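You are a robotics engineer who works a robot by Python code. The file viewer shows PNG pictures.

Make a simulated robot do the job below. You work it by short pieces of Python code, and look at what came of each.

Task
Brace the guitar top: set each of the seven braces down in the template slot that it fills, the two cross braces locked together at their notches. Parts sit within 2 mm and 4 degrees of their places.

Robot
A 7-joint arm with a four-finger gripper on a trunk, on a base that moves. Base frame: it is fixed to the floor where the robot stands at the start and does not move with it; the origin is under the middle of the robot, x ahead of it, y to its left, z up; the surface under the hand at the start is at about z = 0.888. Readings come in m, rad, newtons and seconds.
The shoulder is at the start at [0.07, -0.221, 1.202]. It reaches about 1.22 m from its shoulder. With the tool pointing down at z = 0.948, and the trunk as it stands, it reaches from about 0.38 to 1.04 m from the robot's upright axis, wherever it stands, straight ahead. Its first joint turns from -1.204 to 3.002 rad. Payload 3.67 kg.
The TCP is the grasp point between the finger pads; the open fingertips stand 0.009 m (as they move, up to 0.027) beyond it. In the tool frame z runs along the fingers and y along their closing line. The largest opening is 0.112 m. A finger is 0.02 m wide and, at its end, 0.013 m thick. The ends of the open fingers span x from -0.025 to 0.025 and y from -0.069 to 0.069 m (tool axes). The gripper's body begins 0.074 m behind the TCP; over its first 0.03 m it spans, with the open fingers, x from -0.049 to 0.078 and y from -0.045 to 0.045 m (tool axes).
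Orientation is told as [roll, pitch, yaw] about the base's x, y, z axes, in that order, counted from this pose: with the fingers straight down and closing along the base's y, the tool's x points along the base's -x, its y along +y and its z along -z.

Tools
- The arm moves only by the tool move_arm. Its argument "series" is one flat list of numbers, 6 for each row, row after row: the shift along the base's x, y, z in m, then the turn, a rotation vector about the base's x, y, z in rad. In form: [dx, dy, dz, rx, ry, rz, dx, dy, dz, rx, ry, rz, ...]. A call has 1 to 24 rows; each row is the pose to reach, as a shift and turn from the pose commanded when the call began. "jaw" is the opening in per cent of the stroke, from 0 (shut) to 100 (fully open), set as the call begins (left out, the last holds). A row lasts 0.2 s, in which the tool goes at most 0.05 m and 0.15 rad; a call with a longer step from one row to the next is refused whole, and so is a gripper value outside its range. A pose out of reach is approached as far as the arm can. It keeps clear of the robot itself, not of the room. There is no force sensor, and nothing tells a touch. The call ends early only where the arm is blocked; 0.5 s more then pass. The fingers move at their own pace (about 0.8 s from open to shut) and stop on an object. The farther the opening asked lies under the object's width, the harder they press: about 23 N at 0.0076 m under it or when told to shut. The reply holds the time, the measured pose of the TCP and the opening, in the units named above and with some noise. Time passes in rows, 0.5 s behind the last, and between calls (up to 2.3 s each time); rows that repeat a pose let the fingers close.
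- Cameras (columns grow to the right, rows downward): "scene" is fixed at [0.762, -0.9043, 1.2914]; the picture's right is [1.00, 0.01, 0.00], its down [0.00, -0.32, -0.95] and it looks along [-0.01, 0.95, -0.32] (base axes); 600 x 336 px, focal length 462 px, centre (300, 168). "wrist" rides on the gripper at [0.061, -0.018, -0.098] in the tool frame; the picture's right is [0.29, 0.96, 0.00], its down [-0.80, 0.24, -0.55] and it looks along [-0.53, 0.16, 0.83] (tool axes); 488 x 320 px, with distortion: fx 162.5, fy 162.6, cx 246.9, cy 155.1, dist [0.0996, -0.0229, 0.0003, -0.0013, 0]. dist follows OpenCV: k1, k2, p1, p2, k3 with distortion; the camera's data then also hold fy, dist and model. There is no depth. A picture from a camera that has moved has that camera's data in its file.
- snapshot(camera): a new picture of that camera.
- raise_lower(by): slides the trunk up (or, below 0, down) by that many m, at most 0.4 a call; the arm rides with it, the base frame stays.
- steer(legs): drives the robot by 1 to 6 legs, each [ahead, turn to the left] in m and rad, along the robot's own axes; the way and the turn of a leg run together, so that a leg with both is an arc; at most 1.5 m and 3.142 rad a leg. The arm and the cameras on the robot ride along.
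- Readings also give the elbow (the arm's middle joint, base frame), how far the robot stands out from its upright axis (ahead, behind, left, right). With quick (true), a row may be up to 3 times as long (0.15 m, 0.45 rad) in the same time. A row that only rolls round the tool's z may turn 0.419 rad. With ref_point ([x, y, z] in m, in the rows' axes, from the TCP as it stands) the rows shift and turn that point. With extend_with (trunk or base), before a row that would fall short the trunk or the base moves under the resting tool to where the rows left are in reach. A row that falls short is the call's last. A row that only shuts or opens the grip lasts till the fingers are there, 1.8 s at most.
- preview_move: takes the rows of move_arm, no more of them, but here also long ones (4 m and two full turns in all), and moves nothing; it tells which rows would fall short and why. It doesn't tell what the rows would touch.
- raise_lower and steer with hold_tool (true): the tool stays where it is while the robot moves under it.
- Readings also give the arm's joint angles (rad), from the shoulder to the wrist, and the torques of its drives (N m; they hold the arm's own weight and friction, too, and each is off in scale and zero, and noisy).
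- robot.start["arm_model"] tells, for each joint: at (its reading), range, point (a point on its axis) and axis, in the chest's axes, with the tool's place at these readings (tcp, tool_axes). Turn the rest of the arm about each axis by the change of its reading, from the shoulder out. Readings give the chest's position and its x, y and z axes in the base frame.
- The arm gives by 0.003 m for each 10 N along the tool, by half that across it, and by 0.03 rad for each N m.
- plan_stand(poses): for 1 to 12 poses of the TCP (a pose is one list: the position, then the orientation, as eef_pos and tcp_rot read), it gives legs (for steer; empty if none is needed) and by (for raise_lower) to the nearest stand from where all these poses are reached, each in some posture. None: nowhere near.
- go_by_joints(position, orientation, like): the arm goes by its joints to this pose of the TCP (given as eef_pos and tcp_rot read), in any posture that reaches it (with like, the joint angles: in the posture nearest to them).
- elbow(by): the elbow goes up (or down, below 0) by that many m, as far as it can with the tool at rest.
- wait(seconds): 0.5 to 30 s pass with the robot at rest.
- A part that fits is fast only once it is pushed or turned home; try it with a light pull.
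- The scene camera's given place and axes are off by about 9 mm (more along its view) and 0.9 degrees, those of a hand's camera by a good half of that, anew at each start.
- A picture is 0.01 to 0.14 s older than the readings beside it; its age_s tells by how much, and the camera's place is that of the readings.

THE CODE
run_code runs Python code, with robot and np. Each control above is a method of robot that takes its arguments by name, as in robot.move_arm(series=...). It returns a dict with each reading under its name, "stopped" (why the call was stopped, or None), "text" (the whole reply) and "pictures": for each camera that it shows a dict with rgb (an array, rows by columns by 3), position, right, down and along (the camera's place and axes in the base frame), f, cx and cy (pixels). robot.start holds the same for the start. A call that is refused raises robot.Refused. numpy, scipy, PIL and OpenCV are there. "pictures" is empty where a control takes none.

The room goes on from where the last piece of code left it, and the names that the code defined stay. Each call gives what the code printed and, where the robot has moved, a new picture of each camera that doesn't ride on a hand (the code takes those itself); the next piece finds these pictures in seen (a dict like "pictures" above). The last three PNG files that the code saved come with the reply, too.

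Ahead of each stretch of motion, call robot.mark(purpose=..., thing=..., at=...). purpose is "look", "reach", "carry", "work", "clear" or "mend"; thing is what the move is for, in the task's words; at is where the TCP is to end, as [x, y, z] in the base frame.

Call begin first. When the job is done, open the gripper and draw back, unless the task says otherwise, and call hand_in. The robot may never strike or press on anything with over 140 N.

Request:
begin()

```text
The code runs in /workdir/runs/start0.
time_s: 0.0
eef_pos: [0.6028, -0.3372, 1.1919]
tcp_rot: [0.002, 0.001, 0.0]
opening: 0.1116
joint angles: [2.908, 0.044, -0.213, 2.046, 0.01, -0.859, -0.225]
joint torques: [26.44, -4.81, -1.43, -15.27, -0.04, -0.02, 0.16]
elbow: [0.2268, -0.2509, 1.6977]
trunk travel left (down, up): [-0.65, 0.19]
robot x, y, heading: [-0.0022, -0.0002, 0.001]
stands out: [0.666, 0.28, 0.3, 0.416]
chest position: [-0.0001, 0.0005, 1.2031]
chest axes: [[1.0, 0.0, -0.0001], [0.0, 1.0, 0.0003], [0.0001, -0.0003, 1.0]]
at 0 s; pictures: scene
```

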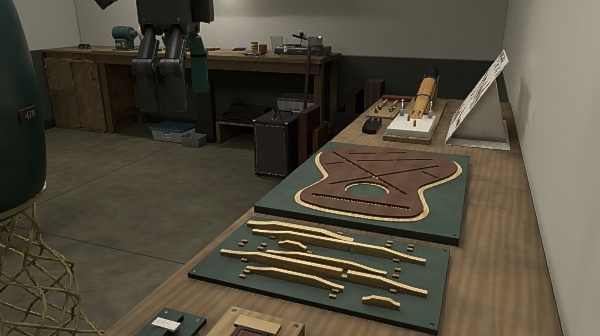

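```python
import numpy as np, cv2
from PIL import Image
print(robot.start.keys())
for k,v in robot.start.items():
    if k not in('pictures',): print(k, v)
s=robot.snapshot(camera='scene'); w=robot.snapshot(camera='wrist')
ps=s['pictures']['scene']; pw=w['pictures']['wrist']
print({k:v for k,v in ps.items() if k!='rgb'}); print({k:v for k,v in pw.items() if k!='rgb'})
def save(rgb,name,sc=2,box=None):
    im=Image.fromarray(rgb)
    if box: im=im.crop(box)
    im=im.resize((int(im.width*sc),int(im.height*sc)),Image.LANCZOS); im.save(name)
save(ps['rgb'],'s.png',4,(170,120,490,336))
save(pw['rgb'],'w.png',3)
```

```text
dict_keys(['stopped', 'text', 'time_s', 'eef_pos', 'tcp_rot', 'opening', 'joint angles', 'joint torques', 'elbow', 'trunk travel left (down, up)', 'robot x, y, heading', 'stands out', 'chest position', 'chest axes', 'pictures', 'arm_model'])
stopped None
text time_s: 0.0
eef_pos: [0.6028, -0.3372, 1.1919]
tcp_rot: [0.002, 0.001, 0.0]
opening: 0.1116
joint angles: [2.908, 0.044, -0.213, 2.046, 0.01, -0.859, -0.225]
joint torques: [26.44, -4.81, -1.43, -15.27, -0.04, -0.02, 0.16]
elbow: [0.2268, -0.2509, 1.6977]
trunk travel left (down, up): [-0.65, 0.19]
robot x, y, heading: [-0.0022, -0.0002, 0.001]
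stands out: [0.666, 0.28, 0.3, 0.416]
chest position: [-0.0001, 0.0005, 1.2031]
chest axes: [[1.0, 0.0, -0.0001], [0.0, 1.0, 0.0003], [0.0001, -0.0003, 1.0]]
time_s 0.0
eef_pos [0.6028, -0.3372, 1.1919]
tcp_rot [0.002, 0.001, 0.0]
opening 0.1116
joint angles [2.908, 0.044, -0.213, 2.046, 0.01, -0.859, -0.225]
joint torques [26.44, -4.81, -1.43, -15.27, -0.04, -0.02, 0.16]
elbow [0.2268, -0.2509, 1.6977]
trunk travel left (down, up) [-0.65, 0.19]
robot x, y, heading [-0.0022, -0.0002, 0.001]
stands out [0.666, 0.28, 0.3, 0.416]
chest position [-0.0001, 0.0005, 1.2031]
chest axes [[1.0, 0.0, -0.0001], [0.0, 1.0, 0.0003], [0.0001, -0.0003, 1.0]]
arm_model {'at': [2.90807, 0.04276, -0.21363, 2.045, 0.01117, -0.85957, -0.22497], 'range': [[-1.15192, 2.96706], [-0.40143, 2.56563], [-2.56563, 2.56563], [0.03491, 2.51327], [-2.86234, 2.86234], [-2.00713, 2.00713], [-3.00197, 3.00197]], 'point': [[0.0698, -0.1358, 0.0001], [0.0698, -0.2211, 0.0002], [0.1059, -0.2277, 0.1518], [0.2247, -0.2509, 0.497], [0.3615, -0.2818, 0.4245], [0.6025, -0.337, 0.2115], [0.6025, -0.337, 0.1565]], 'axis': [[0.0, -1.0, 0.0003], [0.9729, -0.0001, -0.2312], [0.231, -0.0424, 0.972], [0.2159, 0.9764, -0.0087], [0.7386, -0.1692, -0.6526], [-0.223, -0.9748, 0.0003], [0.0002, -0.0003, -1.0]], 'slides': [False, False, False, False, False, False, False], 'tcp': [0.6026, -0.3371, -0.01], 'tool_axes': [[-1.0, 0.0, -0.0002], [0.0, 1.0, -0.0003], [0.0002, -0.0003, -1.0]]}
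{'position': array([ 0.762 , -0.9043,  1.2914]), 'right': array([0.9999, 0.0126, 0.    ]), 'down': array([ 0.0041, -0.3247, -0.9458]), 'along': array([-0.0119,  0.9457, -0.3247]), 'f': 461.6, 'cx': 300.0, 'cy': 168.0, 'age_s': 0.123}
{'position': array([ 0.543 , -0.3554,  1.2904]), 'right': array([-2.882e-01,  9.576e-01,  6.000e-04]), 'down': array([0.7966, 0.2394, 0.5551]), 'along': array([ 0.5315,  0.1604, -0.8318]), 'f': 162.5, 'cx': 246.9, 'cy': 155.1, 'fy': 162.6, 'dist': array([ 0.0996, -0.0229,  0.0003, -0.0013,  0.    ]), 'model': 'radial', 'age_s': 0.135}
at 0 s; pictures: s.png, w.png
```

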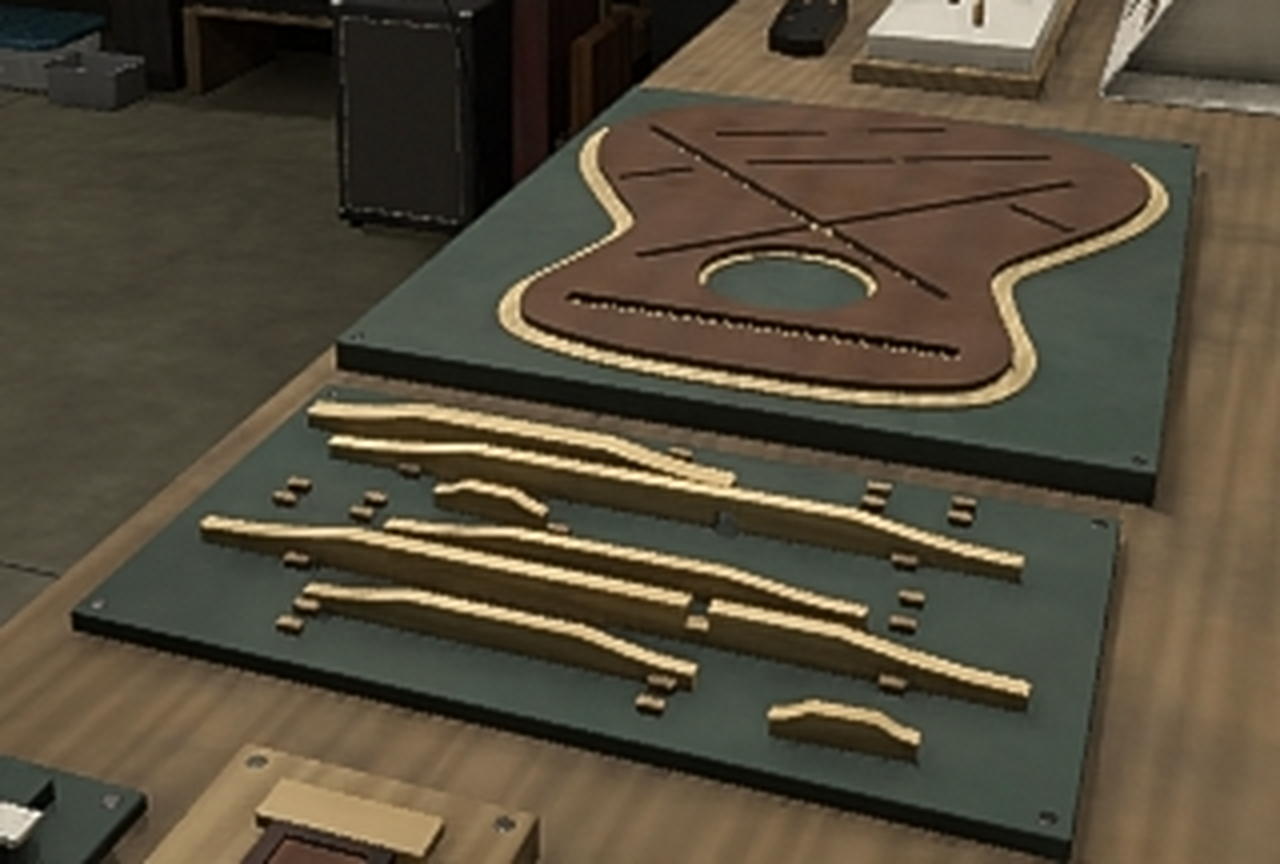

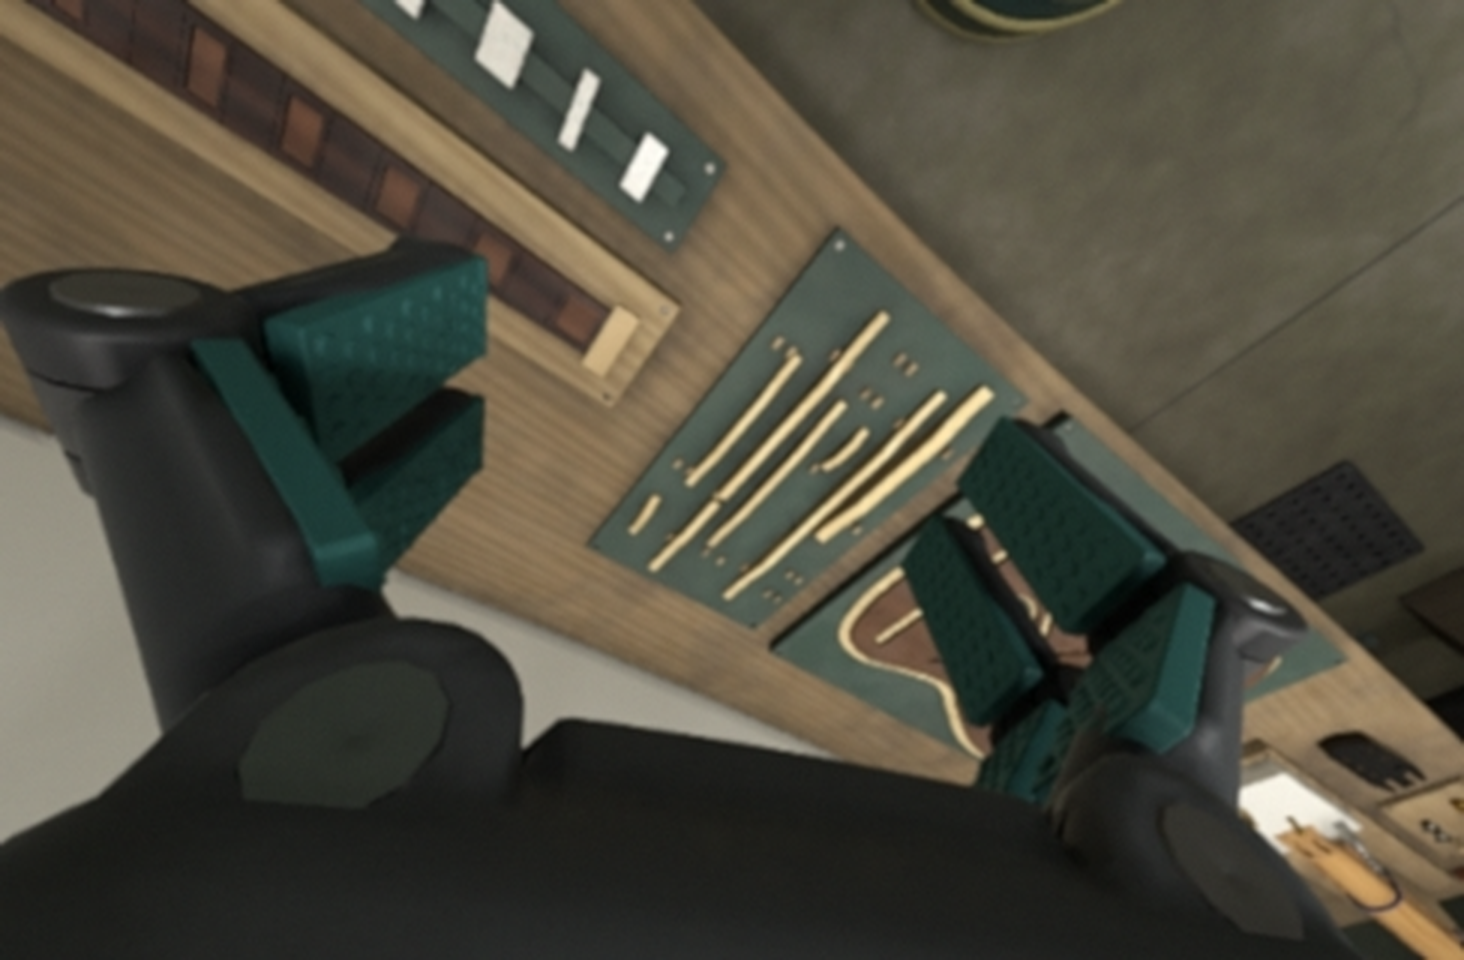

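```python
def avg(cam,n=8):
    P=[robot.snapshot(camera=cam) for _ in range(n)]
    ps=[p['pictures'][cam] for p in P]
    o=dict(ps[-1]); o['rgb']=np.mean([p['rgb'].astype(np.float32) for p in ps],0)
    for k in('position','right','down','along'): o[k]=np.mean([p[k] for p in ps],0)
    o['eef']=np.mean([p['eef_pos'] for p in P],0); o['rot']=np.mean([p['tcp_rot'] for p in P],0); o['opening']=np.mean([p['opening'] for p in P])
    o['sd']=np.std([p['eef_pos'] for p in P],0); o['sdr']=np.std([p['tcp_rot'] for p in P],0)
    o['t']=P[-1]['time_s']
    return o
def proj(c,X):
    X=np.asarray(X,float); d=X-c['position']
    x=d@c['right']; y=d@c['down']; z=d@c['along']
    a=x/z;b=y/z
    if 'dist' in c:
        k1,k2,p1,p2,k3=c['dist']; r2=a*a+b*b; g=1+k1*r2+k2*r2**2+k3*r2**3
        a,b=a*g+2*p1*a*b+p2*(r2+2*a*a), b*g+p1*(r2+2*b*b)+2*p2*a*b
    return np.stack([c['f']*a+c['cx'],c.get('fy',c['f'])*b+c['cy']],-1)
def ray(c,uv):
    uv=np.asarray(uv,float); a0=(uv[...,0]-c['cx'])/c['f']; b0=(uv[...,1]-c['cy'])/c.get('fy',c['f'])
    a,b=a0.copy(),b0.copy()
    if 'dist' in c:
        k1,k2,p1,p2,k3=c['dist']
        for _ in range(30):
            r2=a*a+b*b; g=1+k1*r2+k2*r2**2+k3*r2**3
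            a,b=(a0-2*p1*a*b-p2*(r2+2*a*a))/g,(b0-p1*(r2+2*b*b)-2*p2*a*b)/g
    return a[...,None]*c['right']+b[...,None]*c['down']+c['along']
def onz(c,uv,z):
    d=ray(c,uv); t=(z-c['position'][2])/d[...,2]
    return c['position']+d*np.asarray(t)[...,None]
def ortho(c,z,x0,x1,y0,y1,res=0.0006,grid=0.05,name=None,gain=1):
    xs=np.arange(x0,x1,res); ys=np.arange(y1,y0,-res)
    X,Y=np.meshgrid(xs,ys); P=np.stack([X,Y,np.full_like(X,z)],-1)
    uv=proj(c,P).astype(np.float32)
    im=cv2.remap(c['rgb'].astype(np.float32),uv[...,0],uv[...,1],cv2.INTER_CUBIC)
    im=np.clip(im*gain,0,255).astype(np.uint8).copy()
    if grid:
        for x in np.arange(np.ceil(x0/grid)*grid,x1,grid):
            u=int(round((x-x0)/res)); cv2.line(im,(u,0),(u,10),(0,255,255),1); cv2.putText(im,'%.2f'%x,(u-15,24),0,0.4,(0,255,255),1)
            for y in np.arange(np.ceil(y0/grid)*grid,y1,grid):
                v=int(round((y1-y)/res)); cv2.drawMarker(im,(u,v),(0,255,255),cv2.MARKER_CROSS,5,1)
        for y in np.arange(np.ceil(y0/grid)*grid,y1,grid):
            v=int(round((y1-y)/res)); cv2.putText(im,'%.2f'%y,(0,v+4),0,0.4,(0,255,255),1)
    if name: Image.fromarray(im).save(name)
    return im
S0=avg('scene',16); W0=avg('wrist',16)
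print(S0['t'],W0['sd'],W0['sdr'],W0['eef'],W0['rot'],W0['position'])
_=ortho(S0,0.905,0.45,1.15,-0.35,0.65,0.0008,name='o1.png')
_=ortho(W0,0.905,0.45,1.15,-0.35,0.65,0.0008,name='o2.png')
save(S0['rgb'].astype(np.uint8),'s.png',7,(280,135,480,235))
```

```text
Traceback (most recent call last):
  File "code2", line 46, in <module>
    S0=avg('scene',16); W0=avg('wrist',16)
  File "code2", line 7, in avg
    o['eef']=np.mean([p['eef_pos'] for p in P],0); o['rot']=np.mean([p['tcp_rot'] for p in P],0); o['opening']=np.mean([p['opening'] for p in P])
                      ~^^^^^^^^^^^
KeyError: 'eef_pos'
at 0 s; pictures: none, as the robot has not moved
```

```python
print(s.keys(), s['text'])
def avg(cam,n=8):
    P=[robot.snapshot(camera=cam) for _ in range(n)]
    ps=[p['pictures'][cam] for p in P]
    o=dict(ps[-1]); o['rgb']=np.mean([p['rgb'].astype(np.float32) for p in ps],0)
    o['sd']=np.std([p['position'] for p in ps],0); o['sda']=np.std([p['along'] for p in ps],0)
    o['noise']=np.std([p['rgb'].astype(np.float32) for p in ps],0).mean()
    for k in('position','right','down','along'): o[k]=np.mean([p[k] for p in ps],0)
    return o
S0=avg('scene',16); W0=avg('wrist',16)
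print(W0['sd'],W0['sda'],W0['position'],W0['noise'],S0['noise'])
_=ortho(S0,0.905,0.45,1.15,-0.35,0.65,0.0008,name='o1.png')
_=ortho(W0,0.905,0.45,1.15,-0.35,0.65,0.0008,name='o2.png')
save(S0['rgb'].astype(np.uint8),'s.png',7,(280,135,480,235))
```

```text
dict_keys(['stopped', 'text', 'taken', 'pictures']) taken
[0.00000000e+00 1.11022302e-16 4.44089210e-16] [1.11022302e-16 5.55111512e-17 1.11022302e-16] [ 0.543  -0.3554  1.2904] 2.8008566 0.7275677
at 0 s; pictures: o1.png, o2.png, s.png
```

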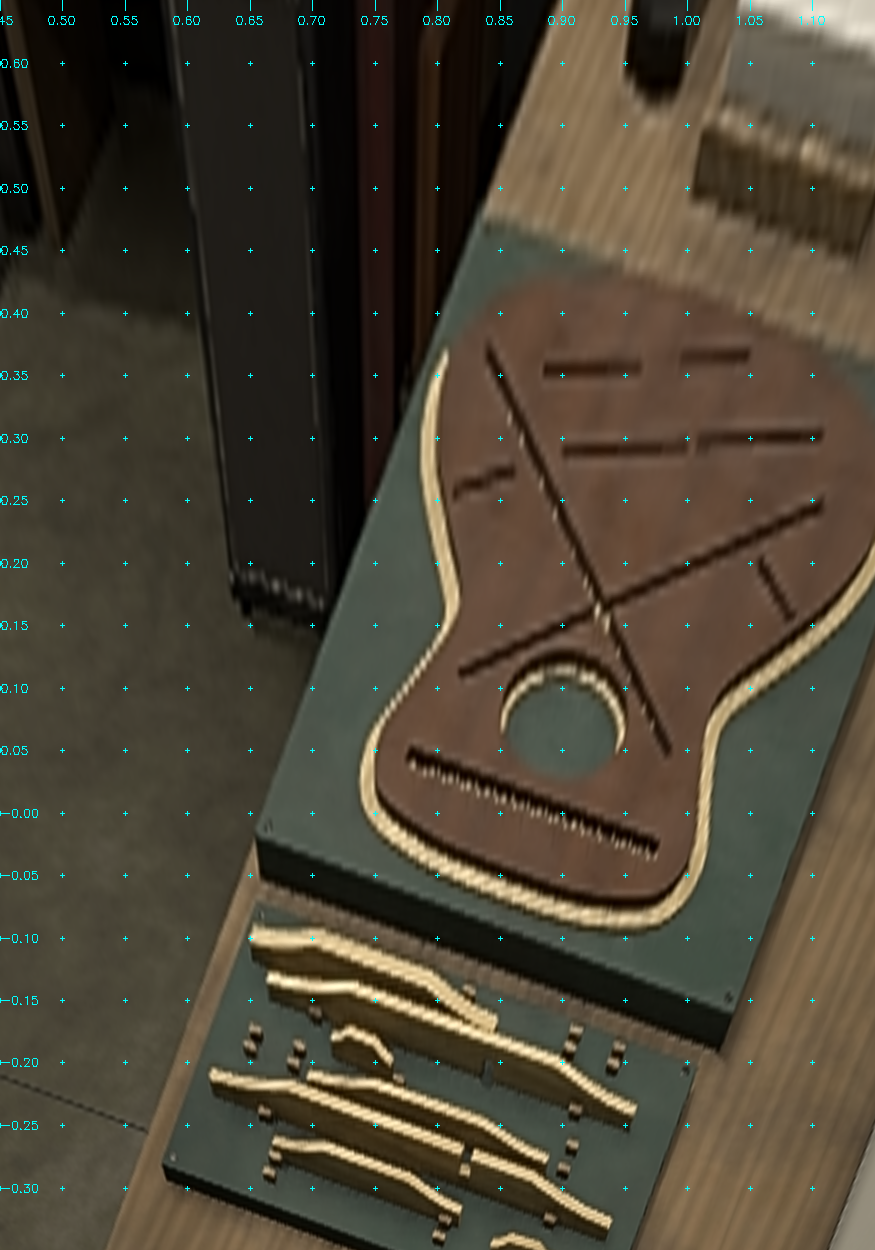

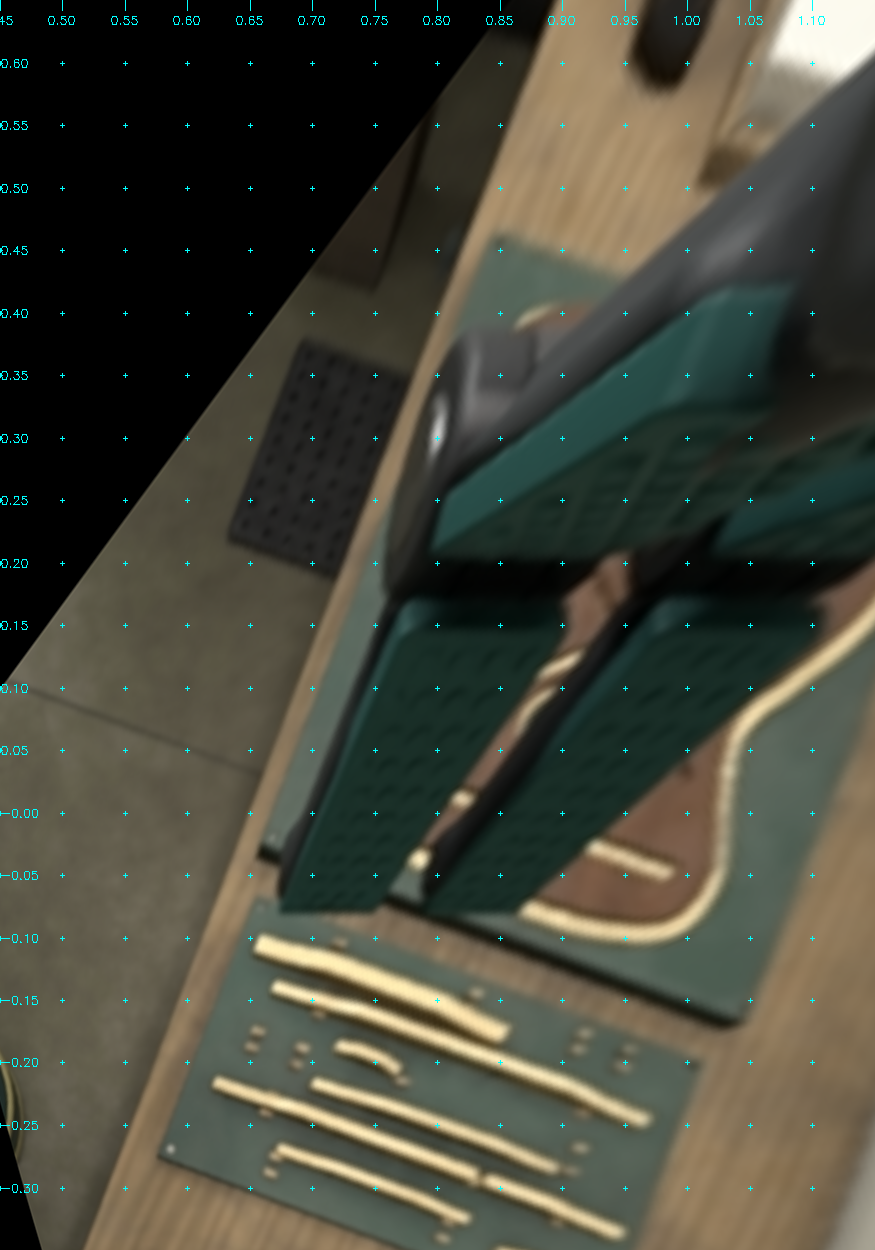

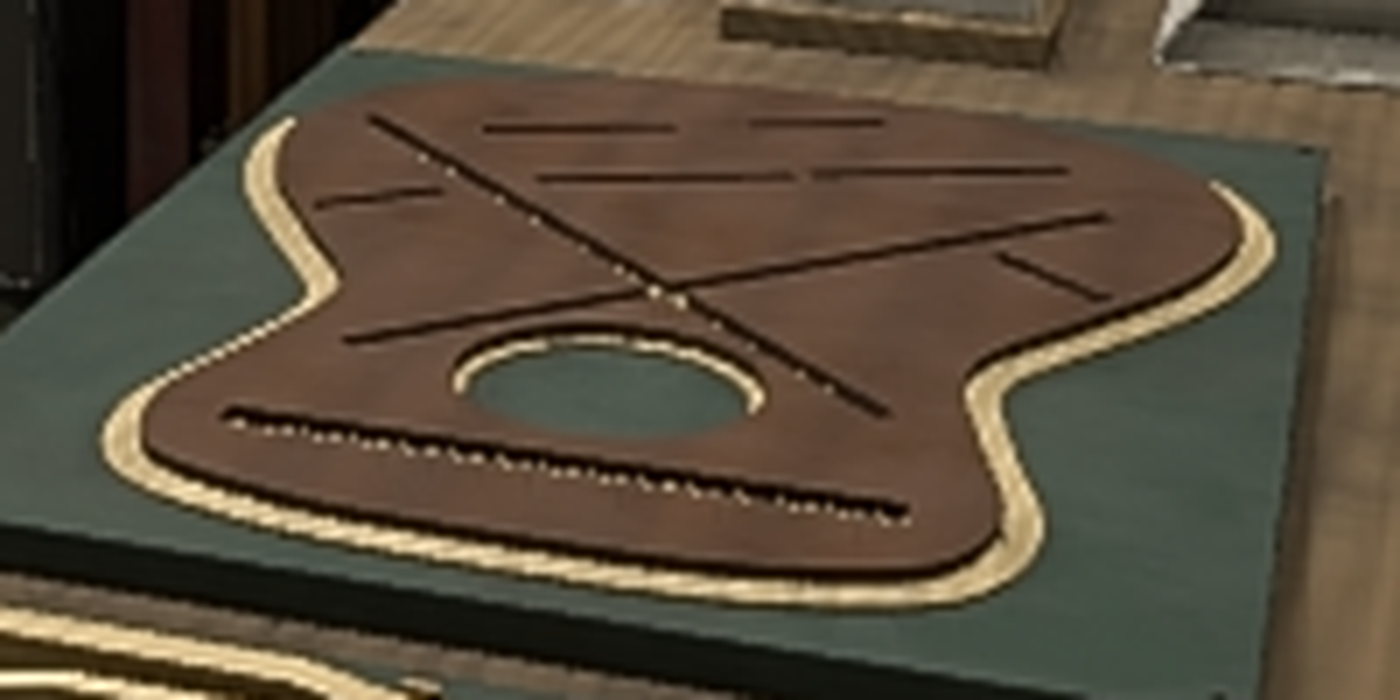

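```python
from scipy.spatial.transform import Rotation as Rot
from scipy.optimize import least_squares
d=np.deg2rad
poses=[[0.756,-0.141,0.93,0,0,d(-20)],[0.749,-0.297,0.93,0,0,d(-20)],[0.88,-0.36,0.93,0,0,d(-20)],[0.818,-0.193,0.93,0,0,d(-20)],
[0.872,-0.025,0.95,0,0,d(-20)],[0.907,0.167,0.95,0,0,d(-66)],[0.955,0.137,0.95,0,0,d(-155)],[0.834,0.218,0.95,0,0,d(22)],[1.06,0.135,1.0,0,0,d(-60)],[0.994,0.248,1.0,0,0,d(4)],[0.96,0.31,1.0,0,0,d(4)]]
print(robot.plan_stand(poses=poses))
AM=robot.start['arm_model']
def fk(q):
    R=np.eye(3); p=np.zeros(3); pts=[]
    for i in range(7):
        a=np.array(AM['axis'][i]); a/=np.linalg.norm(a); c=np.array(AM['point'][i])
        pts.append(R@c+p)
        Ri=Rot.from_rotvec(a*(q[i]-AM['at'][i])).as_matrix()
        p=R@(c-Ri@c)+p; R=R@Ri
    return R@np.array(AM['tcp'])+p, R@np.array(AM['tool_axes']).T, np.array(pts)
R0=np.diag([-1.,1,-1])
def Rtool(rpy): return Rot.from_euler('xyz',rpy).as_matrix()@R0
lo,hi=np.array(AM['range']).T
def ik(P,R,q0):
    def f(q):
        p,r,_=fk(q); return np.r_[(p-P)*100,Rot.from_matrix(r@R.T).as_rotvec()*30,(q-q0)*0.05]
    return least_squares(f,np.clip(q0,lo+1e-3,hi-1e-3),bounds=(lo,hi))
for bx in (0.15,0.2):
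  print(bx)
  for p in poses+[[0.818,-0.193,0.93,0,0,d(160)],[0.955,0.137,0.95,0,0,d(25)]]:
    r=ik(np.array(p[:3])-[bx,0,1.203],Rtool(p[3:]),np.array(AM['at']))
    print(np.round(p[:3],2),round(np.rad2deg(p[5])),np.round(r.x,2),round(np.abs(r.fun[:6]).max(),3))
save(S0['rgb'].astype(np.uint8),'s.png',5,(180,205,460,336))
```

```text
{'stopped': None, 'text': 'legs: [[0.0, 0.588], [0.2704, 0.0], [0.0, -0.588]]\nby: 0.0', 'legs': [[0.0, 0.588], [0.2704, 0.0], [0.0, -0.588]], 'by': 0.0, 'pictures': {}}
0.15
[ 0.76 -0.14  0.93] -20 [ 2.5  -0.2   0.05  2.14  0.39 -0.36  0.15] 0.0
[ 0.75 -0.3   0.93] -20 [ 2.48  0.02 -0.15  2.16  0.23 -0.34 -0.01] 0.0
[ 0.88 -0.36  0.93] -20 [ 2.35  0.08 -0.21  1.81  0.18 -0.55 -0.01] 0.0
[ 0.82 -0.19  0.93] -20 [ 2.43 -0.14 -0.05  2.    0.32 -0.45  0.11] 0.0
[ 0.87 -0.02  0.95] -20 [ 2.42 -0.38  0.07  1.79  0.41 -0.62  0.31] 0.0
[0.91 0.17 0.95] -66 [ 2.3  -0.4   0.33  1.47  0.01 -0.76  1.66] 0.0
[0.96 0.14 0.95] -155 [ 2.26 -0.4   0.2   1.39  0.17 -0.8   3.  ] 1.098
[0.83 0.22 0.95] 22 [ 2.36 -0.4   0.49  1.58 -0.14 -0.7   0.34] 0.0
[1.06 0.14 1.  ] -60 [ 2.11 -0.4   0.1   1.    0.13 -1.07  1.38] 0.0
[0.99 0.25 1.  ] 4 [ 2.13 -0.4   0.41  1.04 -0.17 -1.06  0.56] 0.0
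[0.96 0.31 1.  ] 4 [ 2.09 -0.4   0.59  1.01 -0.37 -1.1   0.73] 0.0
[ 0.82 -0.19  0.93] 160 [ 2.36  0.34  0.32  2.   -0.89 -0.61 -2.  ] 0.0
[0.96 0.14 0.95] 25 [ 2.25 -0.4   0.23  1.38  0.09 -0.81 -0.04] 0.0
0.2
[ 0.76 -0.14  0.93] -20 [ 2.54 -0.19  0.08  2.26  0.4  -0.29  0.14] 0.0
[ 0.75 -0.3   0.93] -20 [ 2.53  0.04 -0.16  2.27  0.23 -0.26 -0.02] 0.0
[ 0.88 -0.36  0.93] -20 [ 2.4   0.09 -0.22  1.94  0.18 -0.47 -0.03] 0.0
[ 0.82 -0.19  0.93] -20 [ 2.48 -0.13 -0.02  2.13  0.34 -0.37  0.1 ] 0.0
[ 0.87 -0.02  0.95] -20 [ 2.49 -0.38  0.11  1.92  0.44 -0.55  0.29] 0.0
[0.91 0.17 0.95] -66 [ 2.37 -0.4   0.38  1.61  0.   -0.69  1.7 ] 0.0
[0.96 0.14 0.95] -155 [ 2.34 -0.4   0.25  1.54  0.19 -0.72  3.  ] 1.308
[0.83 0.22 0.95] 22 [ 2.42 -0.4   0.54  1.7  -0.15 -0.64  0.4 ] 0.0
[1.06 0.14 1.  ] -60 [ 2.22 -0.4   0.17  1.2   0.12 -0.97  1.4 ] 0.0
[0.99 0.25 1.  ] 4 [ 2.23 -0.4   0.44  1.22 -0.15 -0.96  0.59] 0.0
[0.96 0.31 1.  ] 4 [ 2.19 -0.4   0.6   1.18 -0.33 -1.    0.78] 0.0
[ 0.82 -0.19  0.93] 160 [ 2.42  0.33  0.29  2.13 -0.95 -0.55 -1.91] 0.0
[0.96 0.14 0.95] 25 [ 2.33 -0.4   0.28  1.53  0.08 -0.73 -0.01] 0.0
at 0 s; pictures: scene, s.png
```

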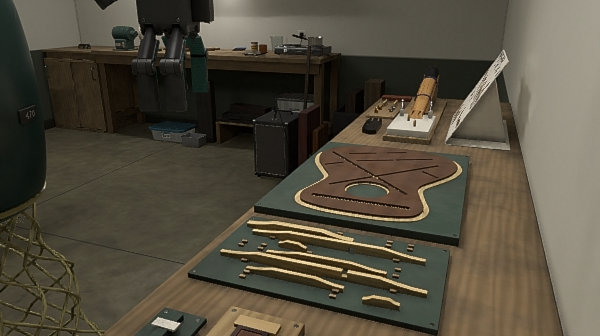

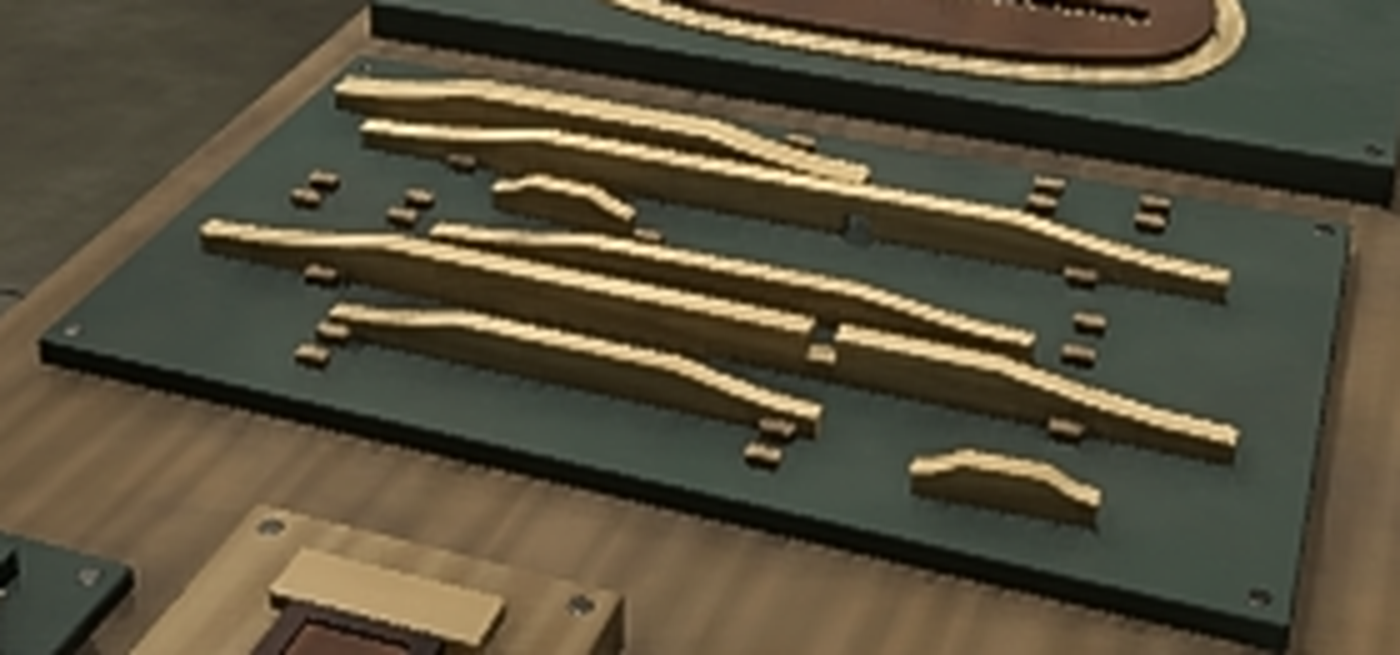

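```python
LOG=[]; V={'W0':W0}; W0['eef']=np.array(robot.start['eef_pos']); W0['rpy']=np.array(robot.start['tcp_rot']); W0['opening']=robot.start['opening']; W0['q']=np.array(robot.start['joint angles'])
def brief(r):
    print('t',r['time_s'],'pos',r['eef_pos'],'rpy',r['tcp_rot'],'open',r['opening'],'stopped',r['stopped'])
    print('  q',r['joint angles'],'tau',r['joint torques'],'chest',r['chest position'])
def shot(name,n=10):
    c=avg('wrist',n); r=LOG[-1]
    c['eef']=np.array(r['eef_pos']); c['rpy']=np.array(r['tcp_rot']); c['opening']=r['opening']; c['q']=np.array(r['joint angles']); c['read']={k:v for k,v in r.items() if k!='pictures'}
    V[name]=c; return c
def u8(a): return np.clip(a,0,255).astype(np.uint8)
robot.mark(purpose='reach',thing='transverse brace',at=[0.845,-0.08,1.19])
r=robot.steer(legs=[[0.17,0.35]]); LOG.append(r); print(r['text'])
c=shot('W1'); save(u8(c['rgb']),'w.png',3)
print({k:v for k,v in c.items() if k in('position','right','down','along')})
```

```text
time_s: 2.0
eef_pos: [0.8491, -0.0823, 1.1911]
tcp_rot: [0.0, 0.0, 0.346]
opening: 0.1116
joint angles: [2.908, 0.042, -0.213, 2.044, 0.012, -0.86, -0.225]
joint torques: [26.58, -4.65, -1.22, -14.21, -0.01, 0.05, 0.05]
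elbow: [0.4622, -0.1284, 1.6985]
trunk travel left (down, up): [-0.65, 0.19]
robot x, y, heading: [0.169, 0.0273, 0.343]
stands out: [0.665, 0.28, 0.3, 0.416]
chest position: [0.168, 0.0285, 1.2028]
chest axes: [[0.9401, 0.341, 0.0005], [-0.341, 0.9401, 0.0005], [-0.0003, -0.0007, 1.0]]
{'position': array([ 0.7992, -0.1212,  1.2907]), 'right': array([-5.983e-01,  8.013e-01, -7.000e-04]), 'down': array([0.6665, 0.498 , 0.5548]), 'along': array([ 0.4448,  0.3315, -0.832 ])}
at 2 s; pictures: scene, w.png
```

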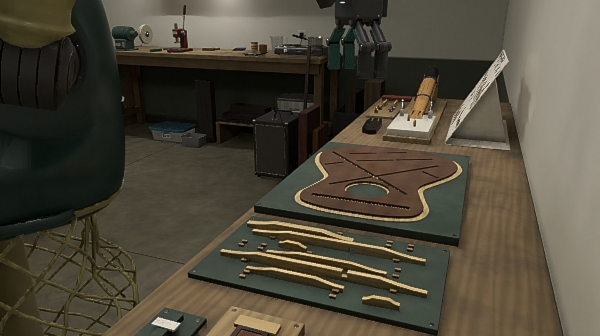

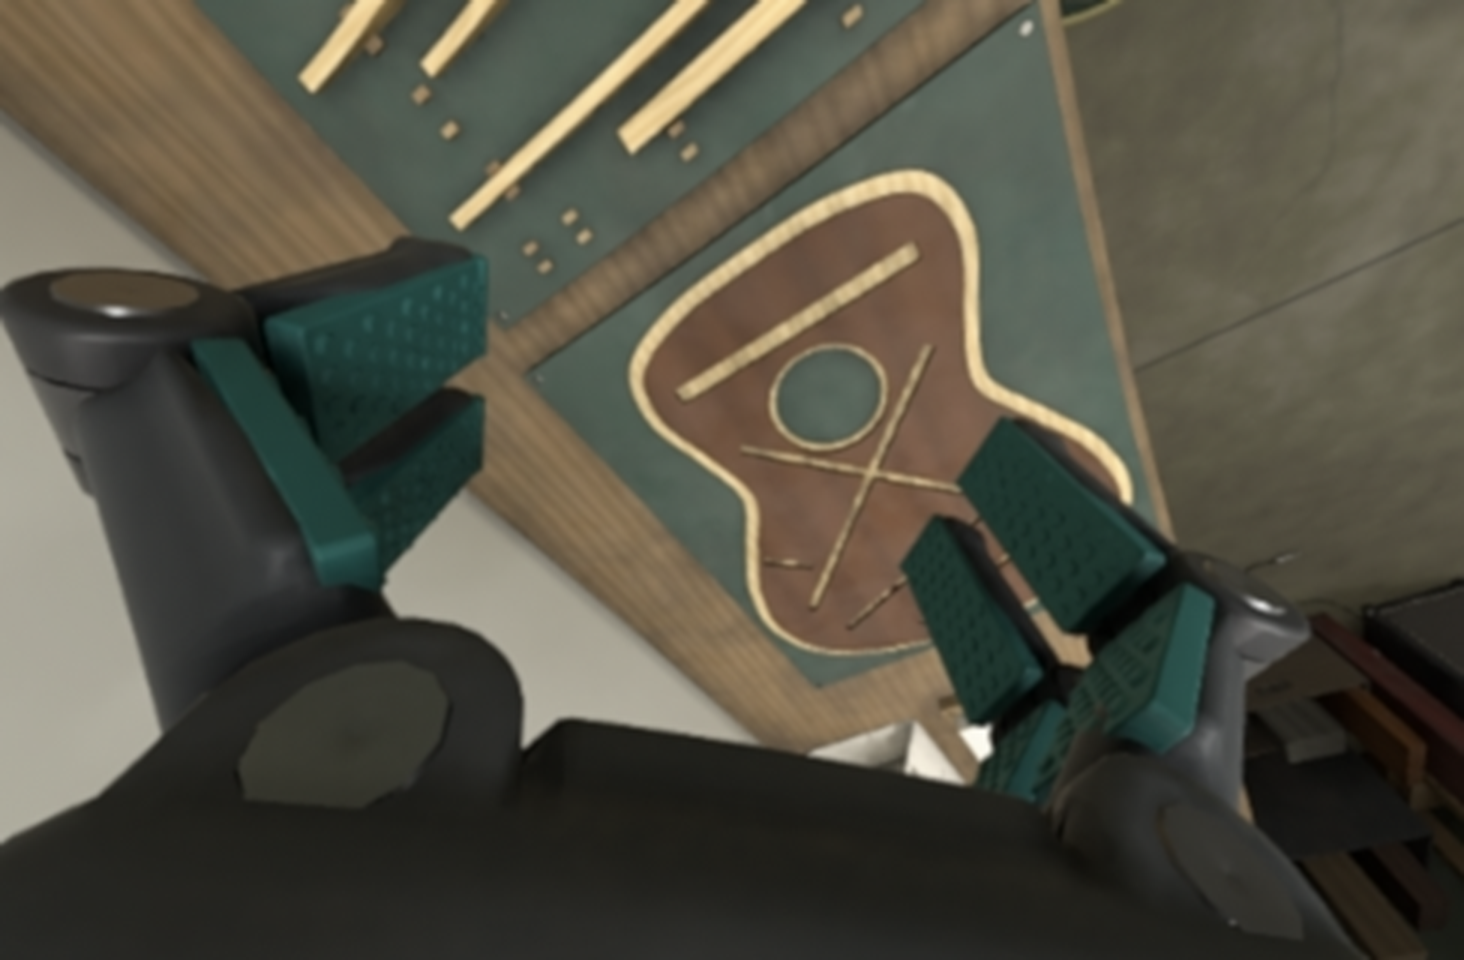

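```python
_=ortho(V['W1'],0.918,0.62,1.2,-0.36,0.4,0.0006,name='o1.png')
_=ortho(V['W0'],0.905,0.56,1.05,-0.42,-0.04,0.0004,name='o2.png')
def tri(obs):
    A=np.zeros((3,3)); b=np.zeros(3); L=[]
    for c,uv in obs:
        dd=ray(c,np.array(uv,float)); dd/=np.linalg.norm(dd); M=np.eye(3)-np.outer(dd,dd); A+=M; b+=M@c['position']; L.append((M,c['position']))
    X=np.linalg.solve(A,b); return np.round(X,4),[round(float(np.linalg.norm(M@(X-p)))*1000,1) for M,p in L]
f3=lambda u,v:((u+.5)/3-.5,(v+.5)/3-.5)
print('thick end',tri([(V['W0'],f3(822,538)),(V['W1'],f3(625,142))]))
print('X2 end',tri([(V['W0'],f3(727,596)),(V['W1'],f3(454,223))]))
print('X5 end',tri([(V['W0'],f3(654,569)),(V['W1'],f3(306,85))]))
print('slot end',tri([(V['W0'],f3(879,640)),(V['W1'],f3(682,394))]))
print('board screw',tri([(V['W0'],f3(1068,427)),(V['W1'],f3(1026,28))]))
```

```text
thick end (array([ 0.8494, -0.1759,  0.9079]), [0.3, 0.3])
X2 end (array([ 0.9619, -0.2461,  0.9073]), [0.5, 0.5])
X5 end (array([ 0.9413, -0.3339,  0.9091]), [0.7, 0.7])
slot end (array([ 0.9717, -0.0558,  0.9157]), [0.6, 0.6])
board screw (array([ 0.6684, -0.0166,  0.9019]), [0.8, 0.8])
at 2 s; pictures: o1.png, o2.png
```

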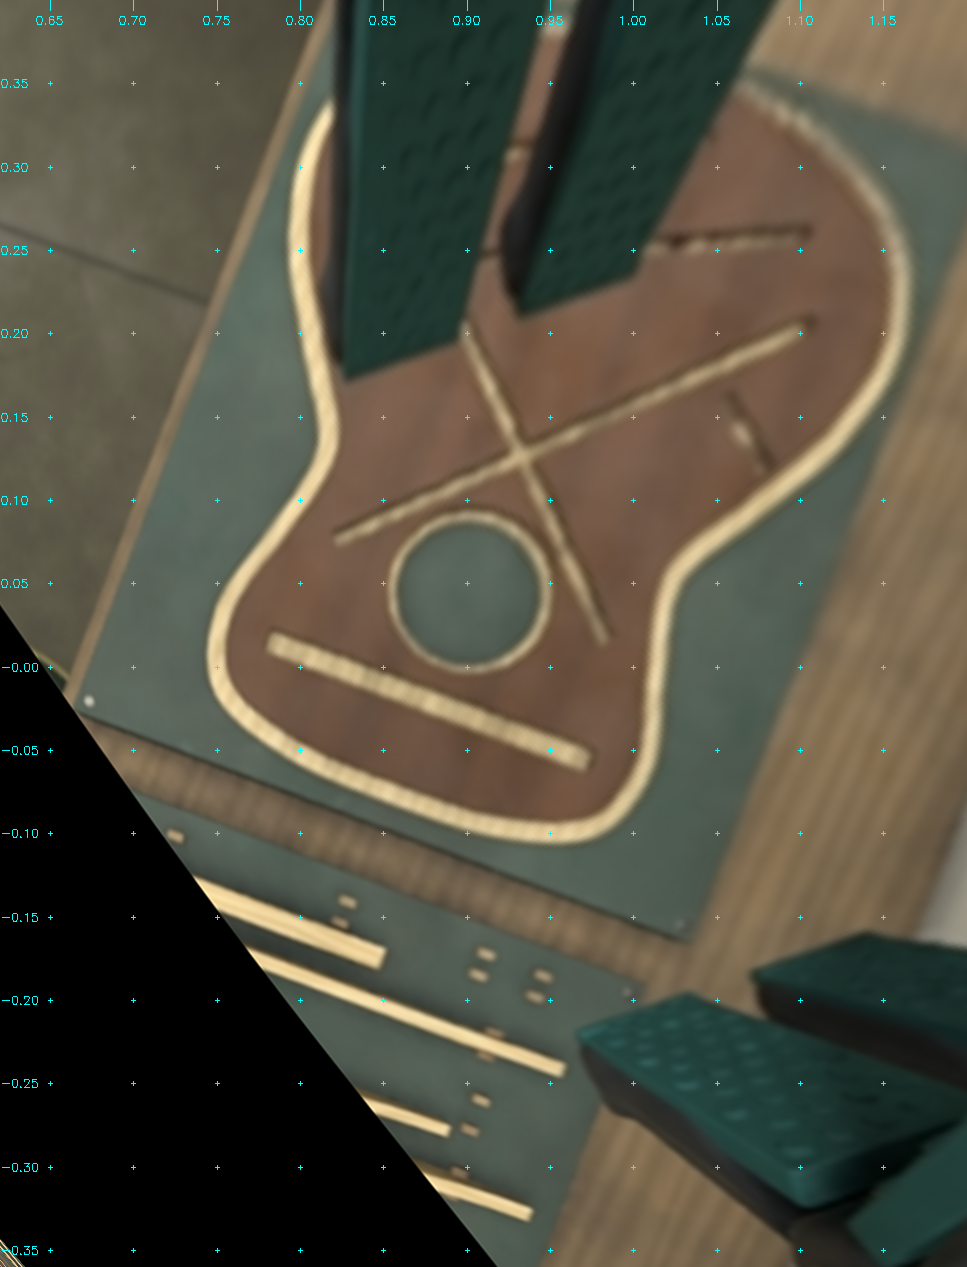

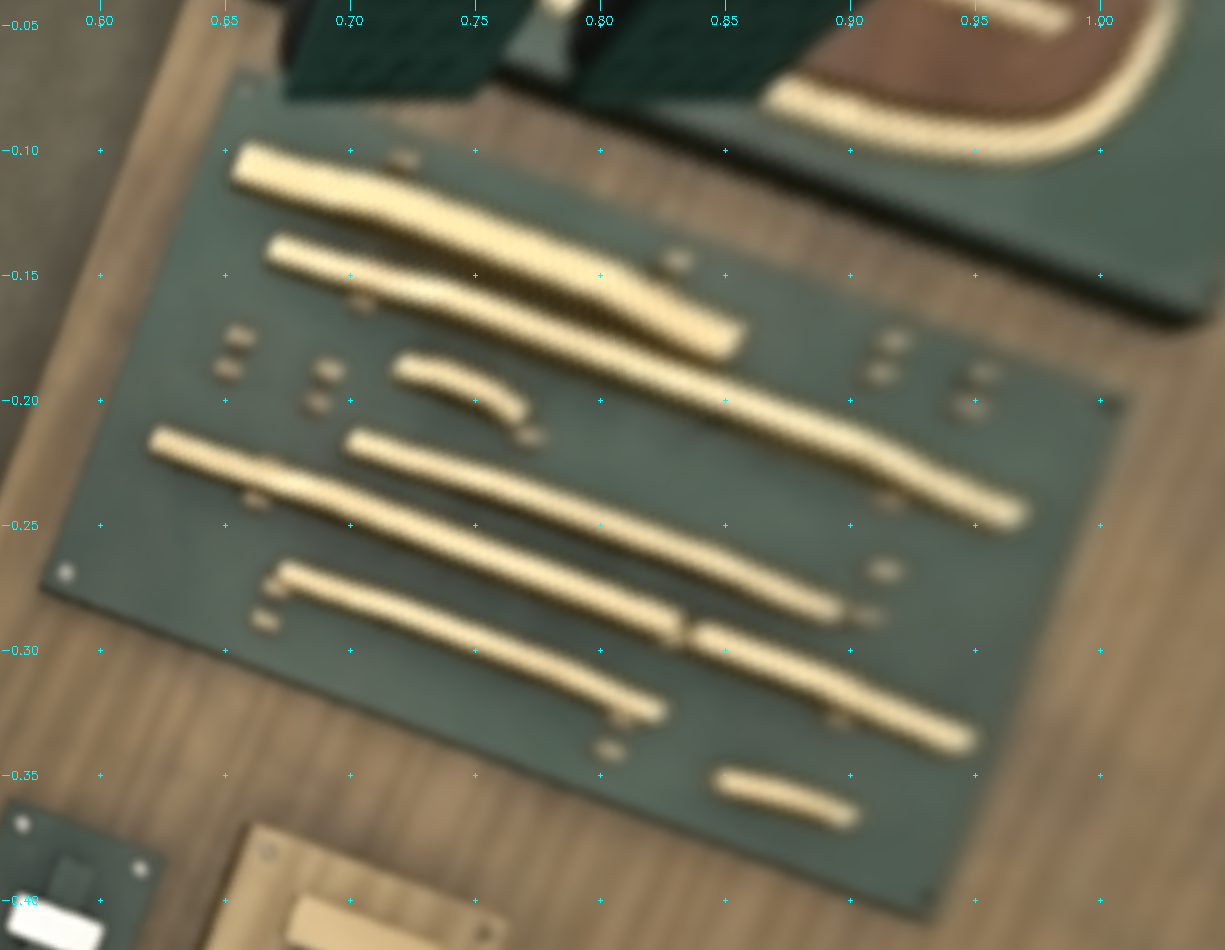

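```python
CMD={'p':np.array([0.8491,-0.0823,1.1911]),'R':Rtool([0,0,0.346])}
def Ryaw(y): return Rtool([0,0,y])
def rpy_of(R): return Rot.from_matrix(R@R0.T).as_euler('xyz')
def rows_for(poses):
    out=[]
    for p,R in poses:
        out+=list(np.asarray(p)-CMD['p'])+list(Rot.from_matrix(R@CMD['R'].T).as_rotvec())
    return [float(x) for x in out]
def plan(wps,vmax=0.04,wmax=0.13,blend=0.03,nmin=2,acc=0.016):
    # wps: list of (p,R); rounded corners, eased speed
    P=[CMD['p']]+[np.asarray(w[0],float) for w in wps]; Rs=[CMD['R']]+[w[1] for w in wps]
    rv=[np.zeros(3)]
    for a,b in zip(Rs[:-1],Rs[1:]): rv.append(rv[-1]+Rot.from_matrix(b@a.T).as_rotvec())
    k=vmax/wmax
    Q=np.c_[np.array(P),np.array(rv)*k]
    dist=lambda D: np.maximum(np.linalg.norm(D[...,:3],axis=-1),np.linalg.norm(D[...,3:],axis=-1))
    pts=[Q[0]]
    for i in range(1,len(Q)-1):
        la,lb=dist(Q[i]-Q[i-1]),dist(Q[i+1]-Q[i]); b=min(blend,la*0.5,lb*0.5)
        A=Q[i]+(Q[i-1]-Q[i])*b/la; B=Q[i]+(Q[i+1]-Q[i])*b/lb
        for t in np.linspace(0,1,12): pts.append((1-t)**2*A+2*t*(1-t)*Q[i]+t*t*B)
    pts.append(Q[-1]); pts=np.array(pts)
    s=np.r_[0,np.cumsum(dist(np.diff(pts,axis=0))+1e-12)]; L=s[-1]
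    for n in range(nmin,60):
        st=np.minimum(np.minimum(np.arange(1,n+1)*acc,(np.arange(n,0,-1)-0.3)*acc),vmax)
        if st.sum()>=L: break
    ss=np.cumsum(st)/st.sum()*L
    out=[]
    for x in ss:
        q=np.array([np.interp(x,s,pts[:,j]) for j in range(6)])
        out.append((q[:3],Rot.from_rotvec(q[3:]/k).as_matrix()@Rs[0]))
    out[-1]=(P[-1],Rs[-1])
    return out
def run(poses,jaw=None,show=True):
    kw={} if jaw is None else {'jaw':jaw}
    r=robot.move_arm(series=rows_for(poses),**kw)
    CMD['p']=np.array(poses[-1][0],float); CMD['R']=poses[-1][1]
    r['cmd_p']=CMD['p'].copy(); r['cmd_R']=CMD['R'].copy(); LOG.append(r)
    if show:
        brief(r); print('  rows',len(poses),'meas-cmd mm',np.round((np.array(r['eef_pos'])-CMD['p'])*1000,1),'mrad',np.round(Rot.from_matrix(Rtool(r['tcp_rot'])@CMD['R'].T).as_rotvec()*1000,1))
    return r
def go(wps,jaw=None,**kw): return run(plan(wps,**kw),jaw)
robot.mark(purpose='reach',thing='transverse brace',at=[0.754,-0.141,0.935])
r=go([([0.765,-0.135,1.07],Ryaw(d(-19.5)))],jaw=17)
print(r['text'])
c=shot('W2'); save(u8(c['rgb']),'w.png',3)
S=avg('scene',8); V['S2']=S; save(u8(S['rgb']),'s.png',5,(230,20,390,180))
```

```text
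t 3.9 pos [0.7661, -0.1357, 1.0705] rpy [0.006, 0.0, -0.339] open 0.0185 stopped None
  q [2.826, -0.023, -0.353, 2.327, 0.26, -0.538, 0.131] tau [24.44, -4.78, -3.2, -11.3, -0.2, -0.06, 0.06] chest [0.1683, 0.0287, 1.2028]
  rows 8 meas-cmd mm [ 1.1 -0.7  0.5] mrad [ 5.7 -2.   1.3]
time_s: 3.9
eef_pos: [0.7661, -0.1357, 1.0705]
tcp_rot: [0.006, 0.0, -0.339]
opening: 0.0185
joint angles: [2.826, -0.023, -0.353, 2.327, 0.26, -0.538, 0.131]
joint torques: [24.44, -4.78, -3.2, -11.3, -0.2, -0.06, 0.06]
elbow: [0.4919, -0.0886, 1.6859]
joints allow a turn about the tool's z of: [1.047, -4.538]
trunk travel left (down, up): [-0.65, 0.19]
robot x, y, heading: [0.1687, 0.0272, 0.343]
stands out: [0.575, 0.28, 0.3, 0.425]
chest position: [0.1683, 0.0287, 1.2028]
chest axes: [[0.94, 0.341, -0.0001], [-0.341, 0.94, 0.0004], [0.0002, -0.0004, 1.0]]
at 4 s; pictures: scene, w.png, s.png
```

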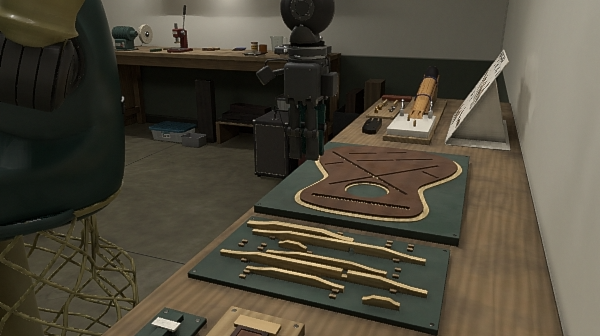

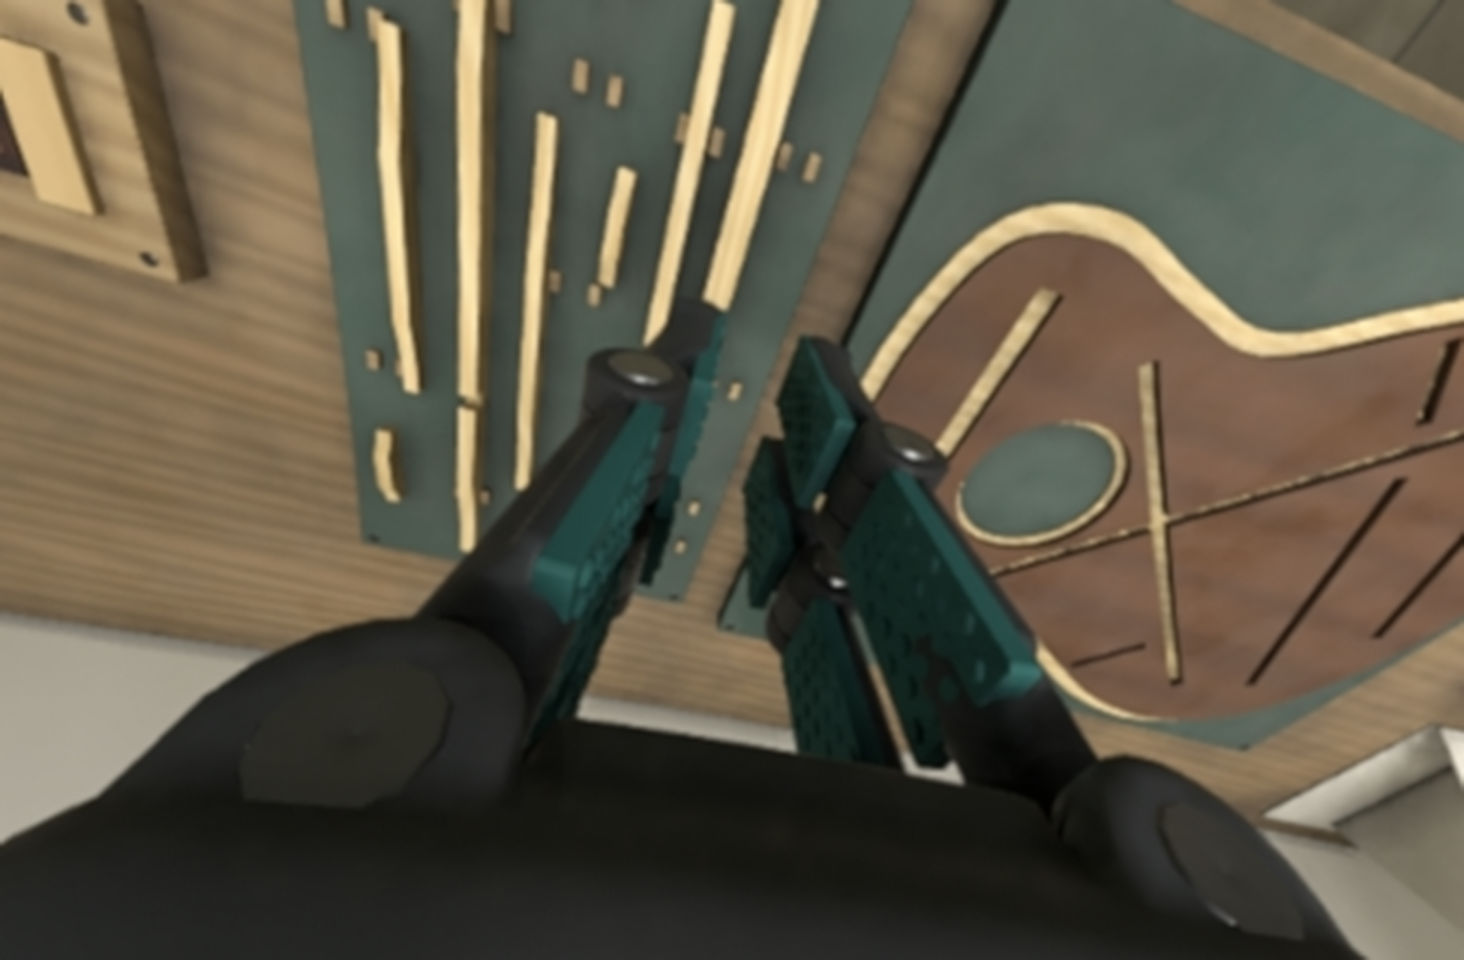

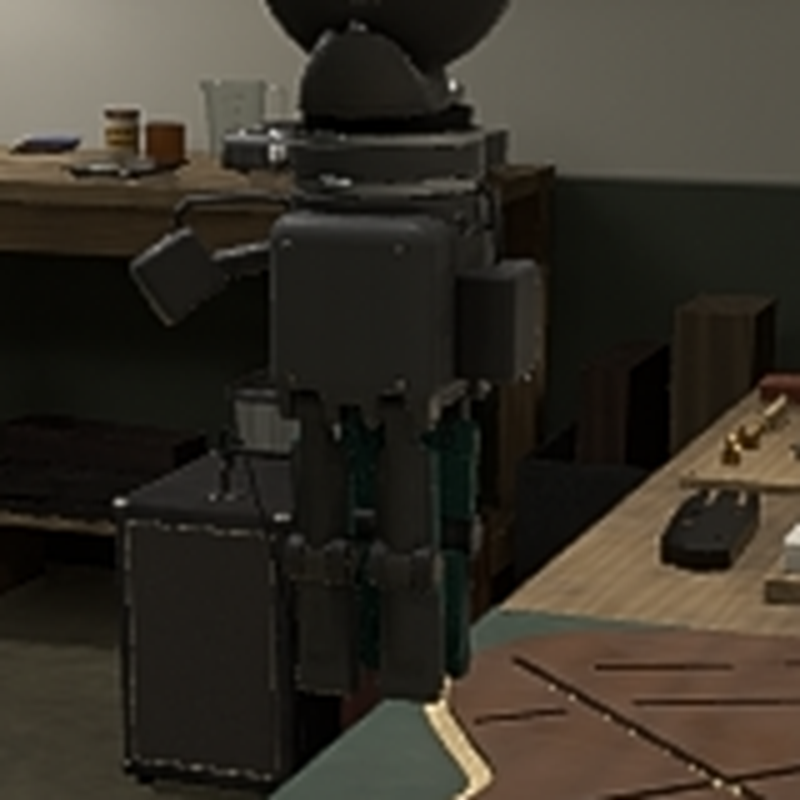

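```python
_=ortho(V['W2'],0.915,0.70,1.18,-0.12,0.38,0.0004,name='o1.png')
_=ortho(V['W2'],0.908,0.60,1.02,-0.42,-0.06,0.00035,name='o2.png')
save(u8(V['W2']['rgb']),'w.png',10,(200,60,330,180))
for k in ('W0','W1','W2'):
    c=V[k]; R=Rtool(c['rpy']); print(k,np.round(R.T@(c['position']-c['eef']),4),np.round(R.T@c['right'],4),np.round(R.T@c['along'],4))
import os; print(os.cpu_count())
```

```text
W0 [ 0.0599 -0.018  -0.0985] [0.2882 0.9576 0.0016] [-0.5323  0.1587  0.8316]
W1 [ 0.0601 -0.0197 -0.0996] [2.911e-01 9.567e-01 7.000e-04] [-0.5309  0.161   0.832 ]
W2 [ 0.0618 -0.0184 -0.0987] [0.2886 0.9575 0.0018] [-0.53    0.1581  0.8332]
2
at 4 s; pictures: o1.png, o2.png, w.png
```

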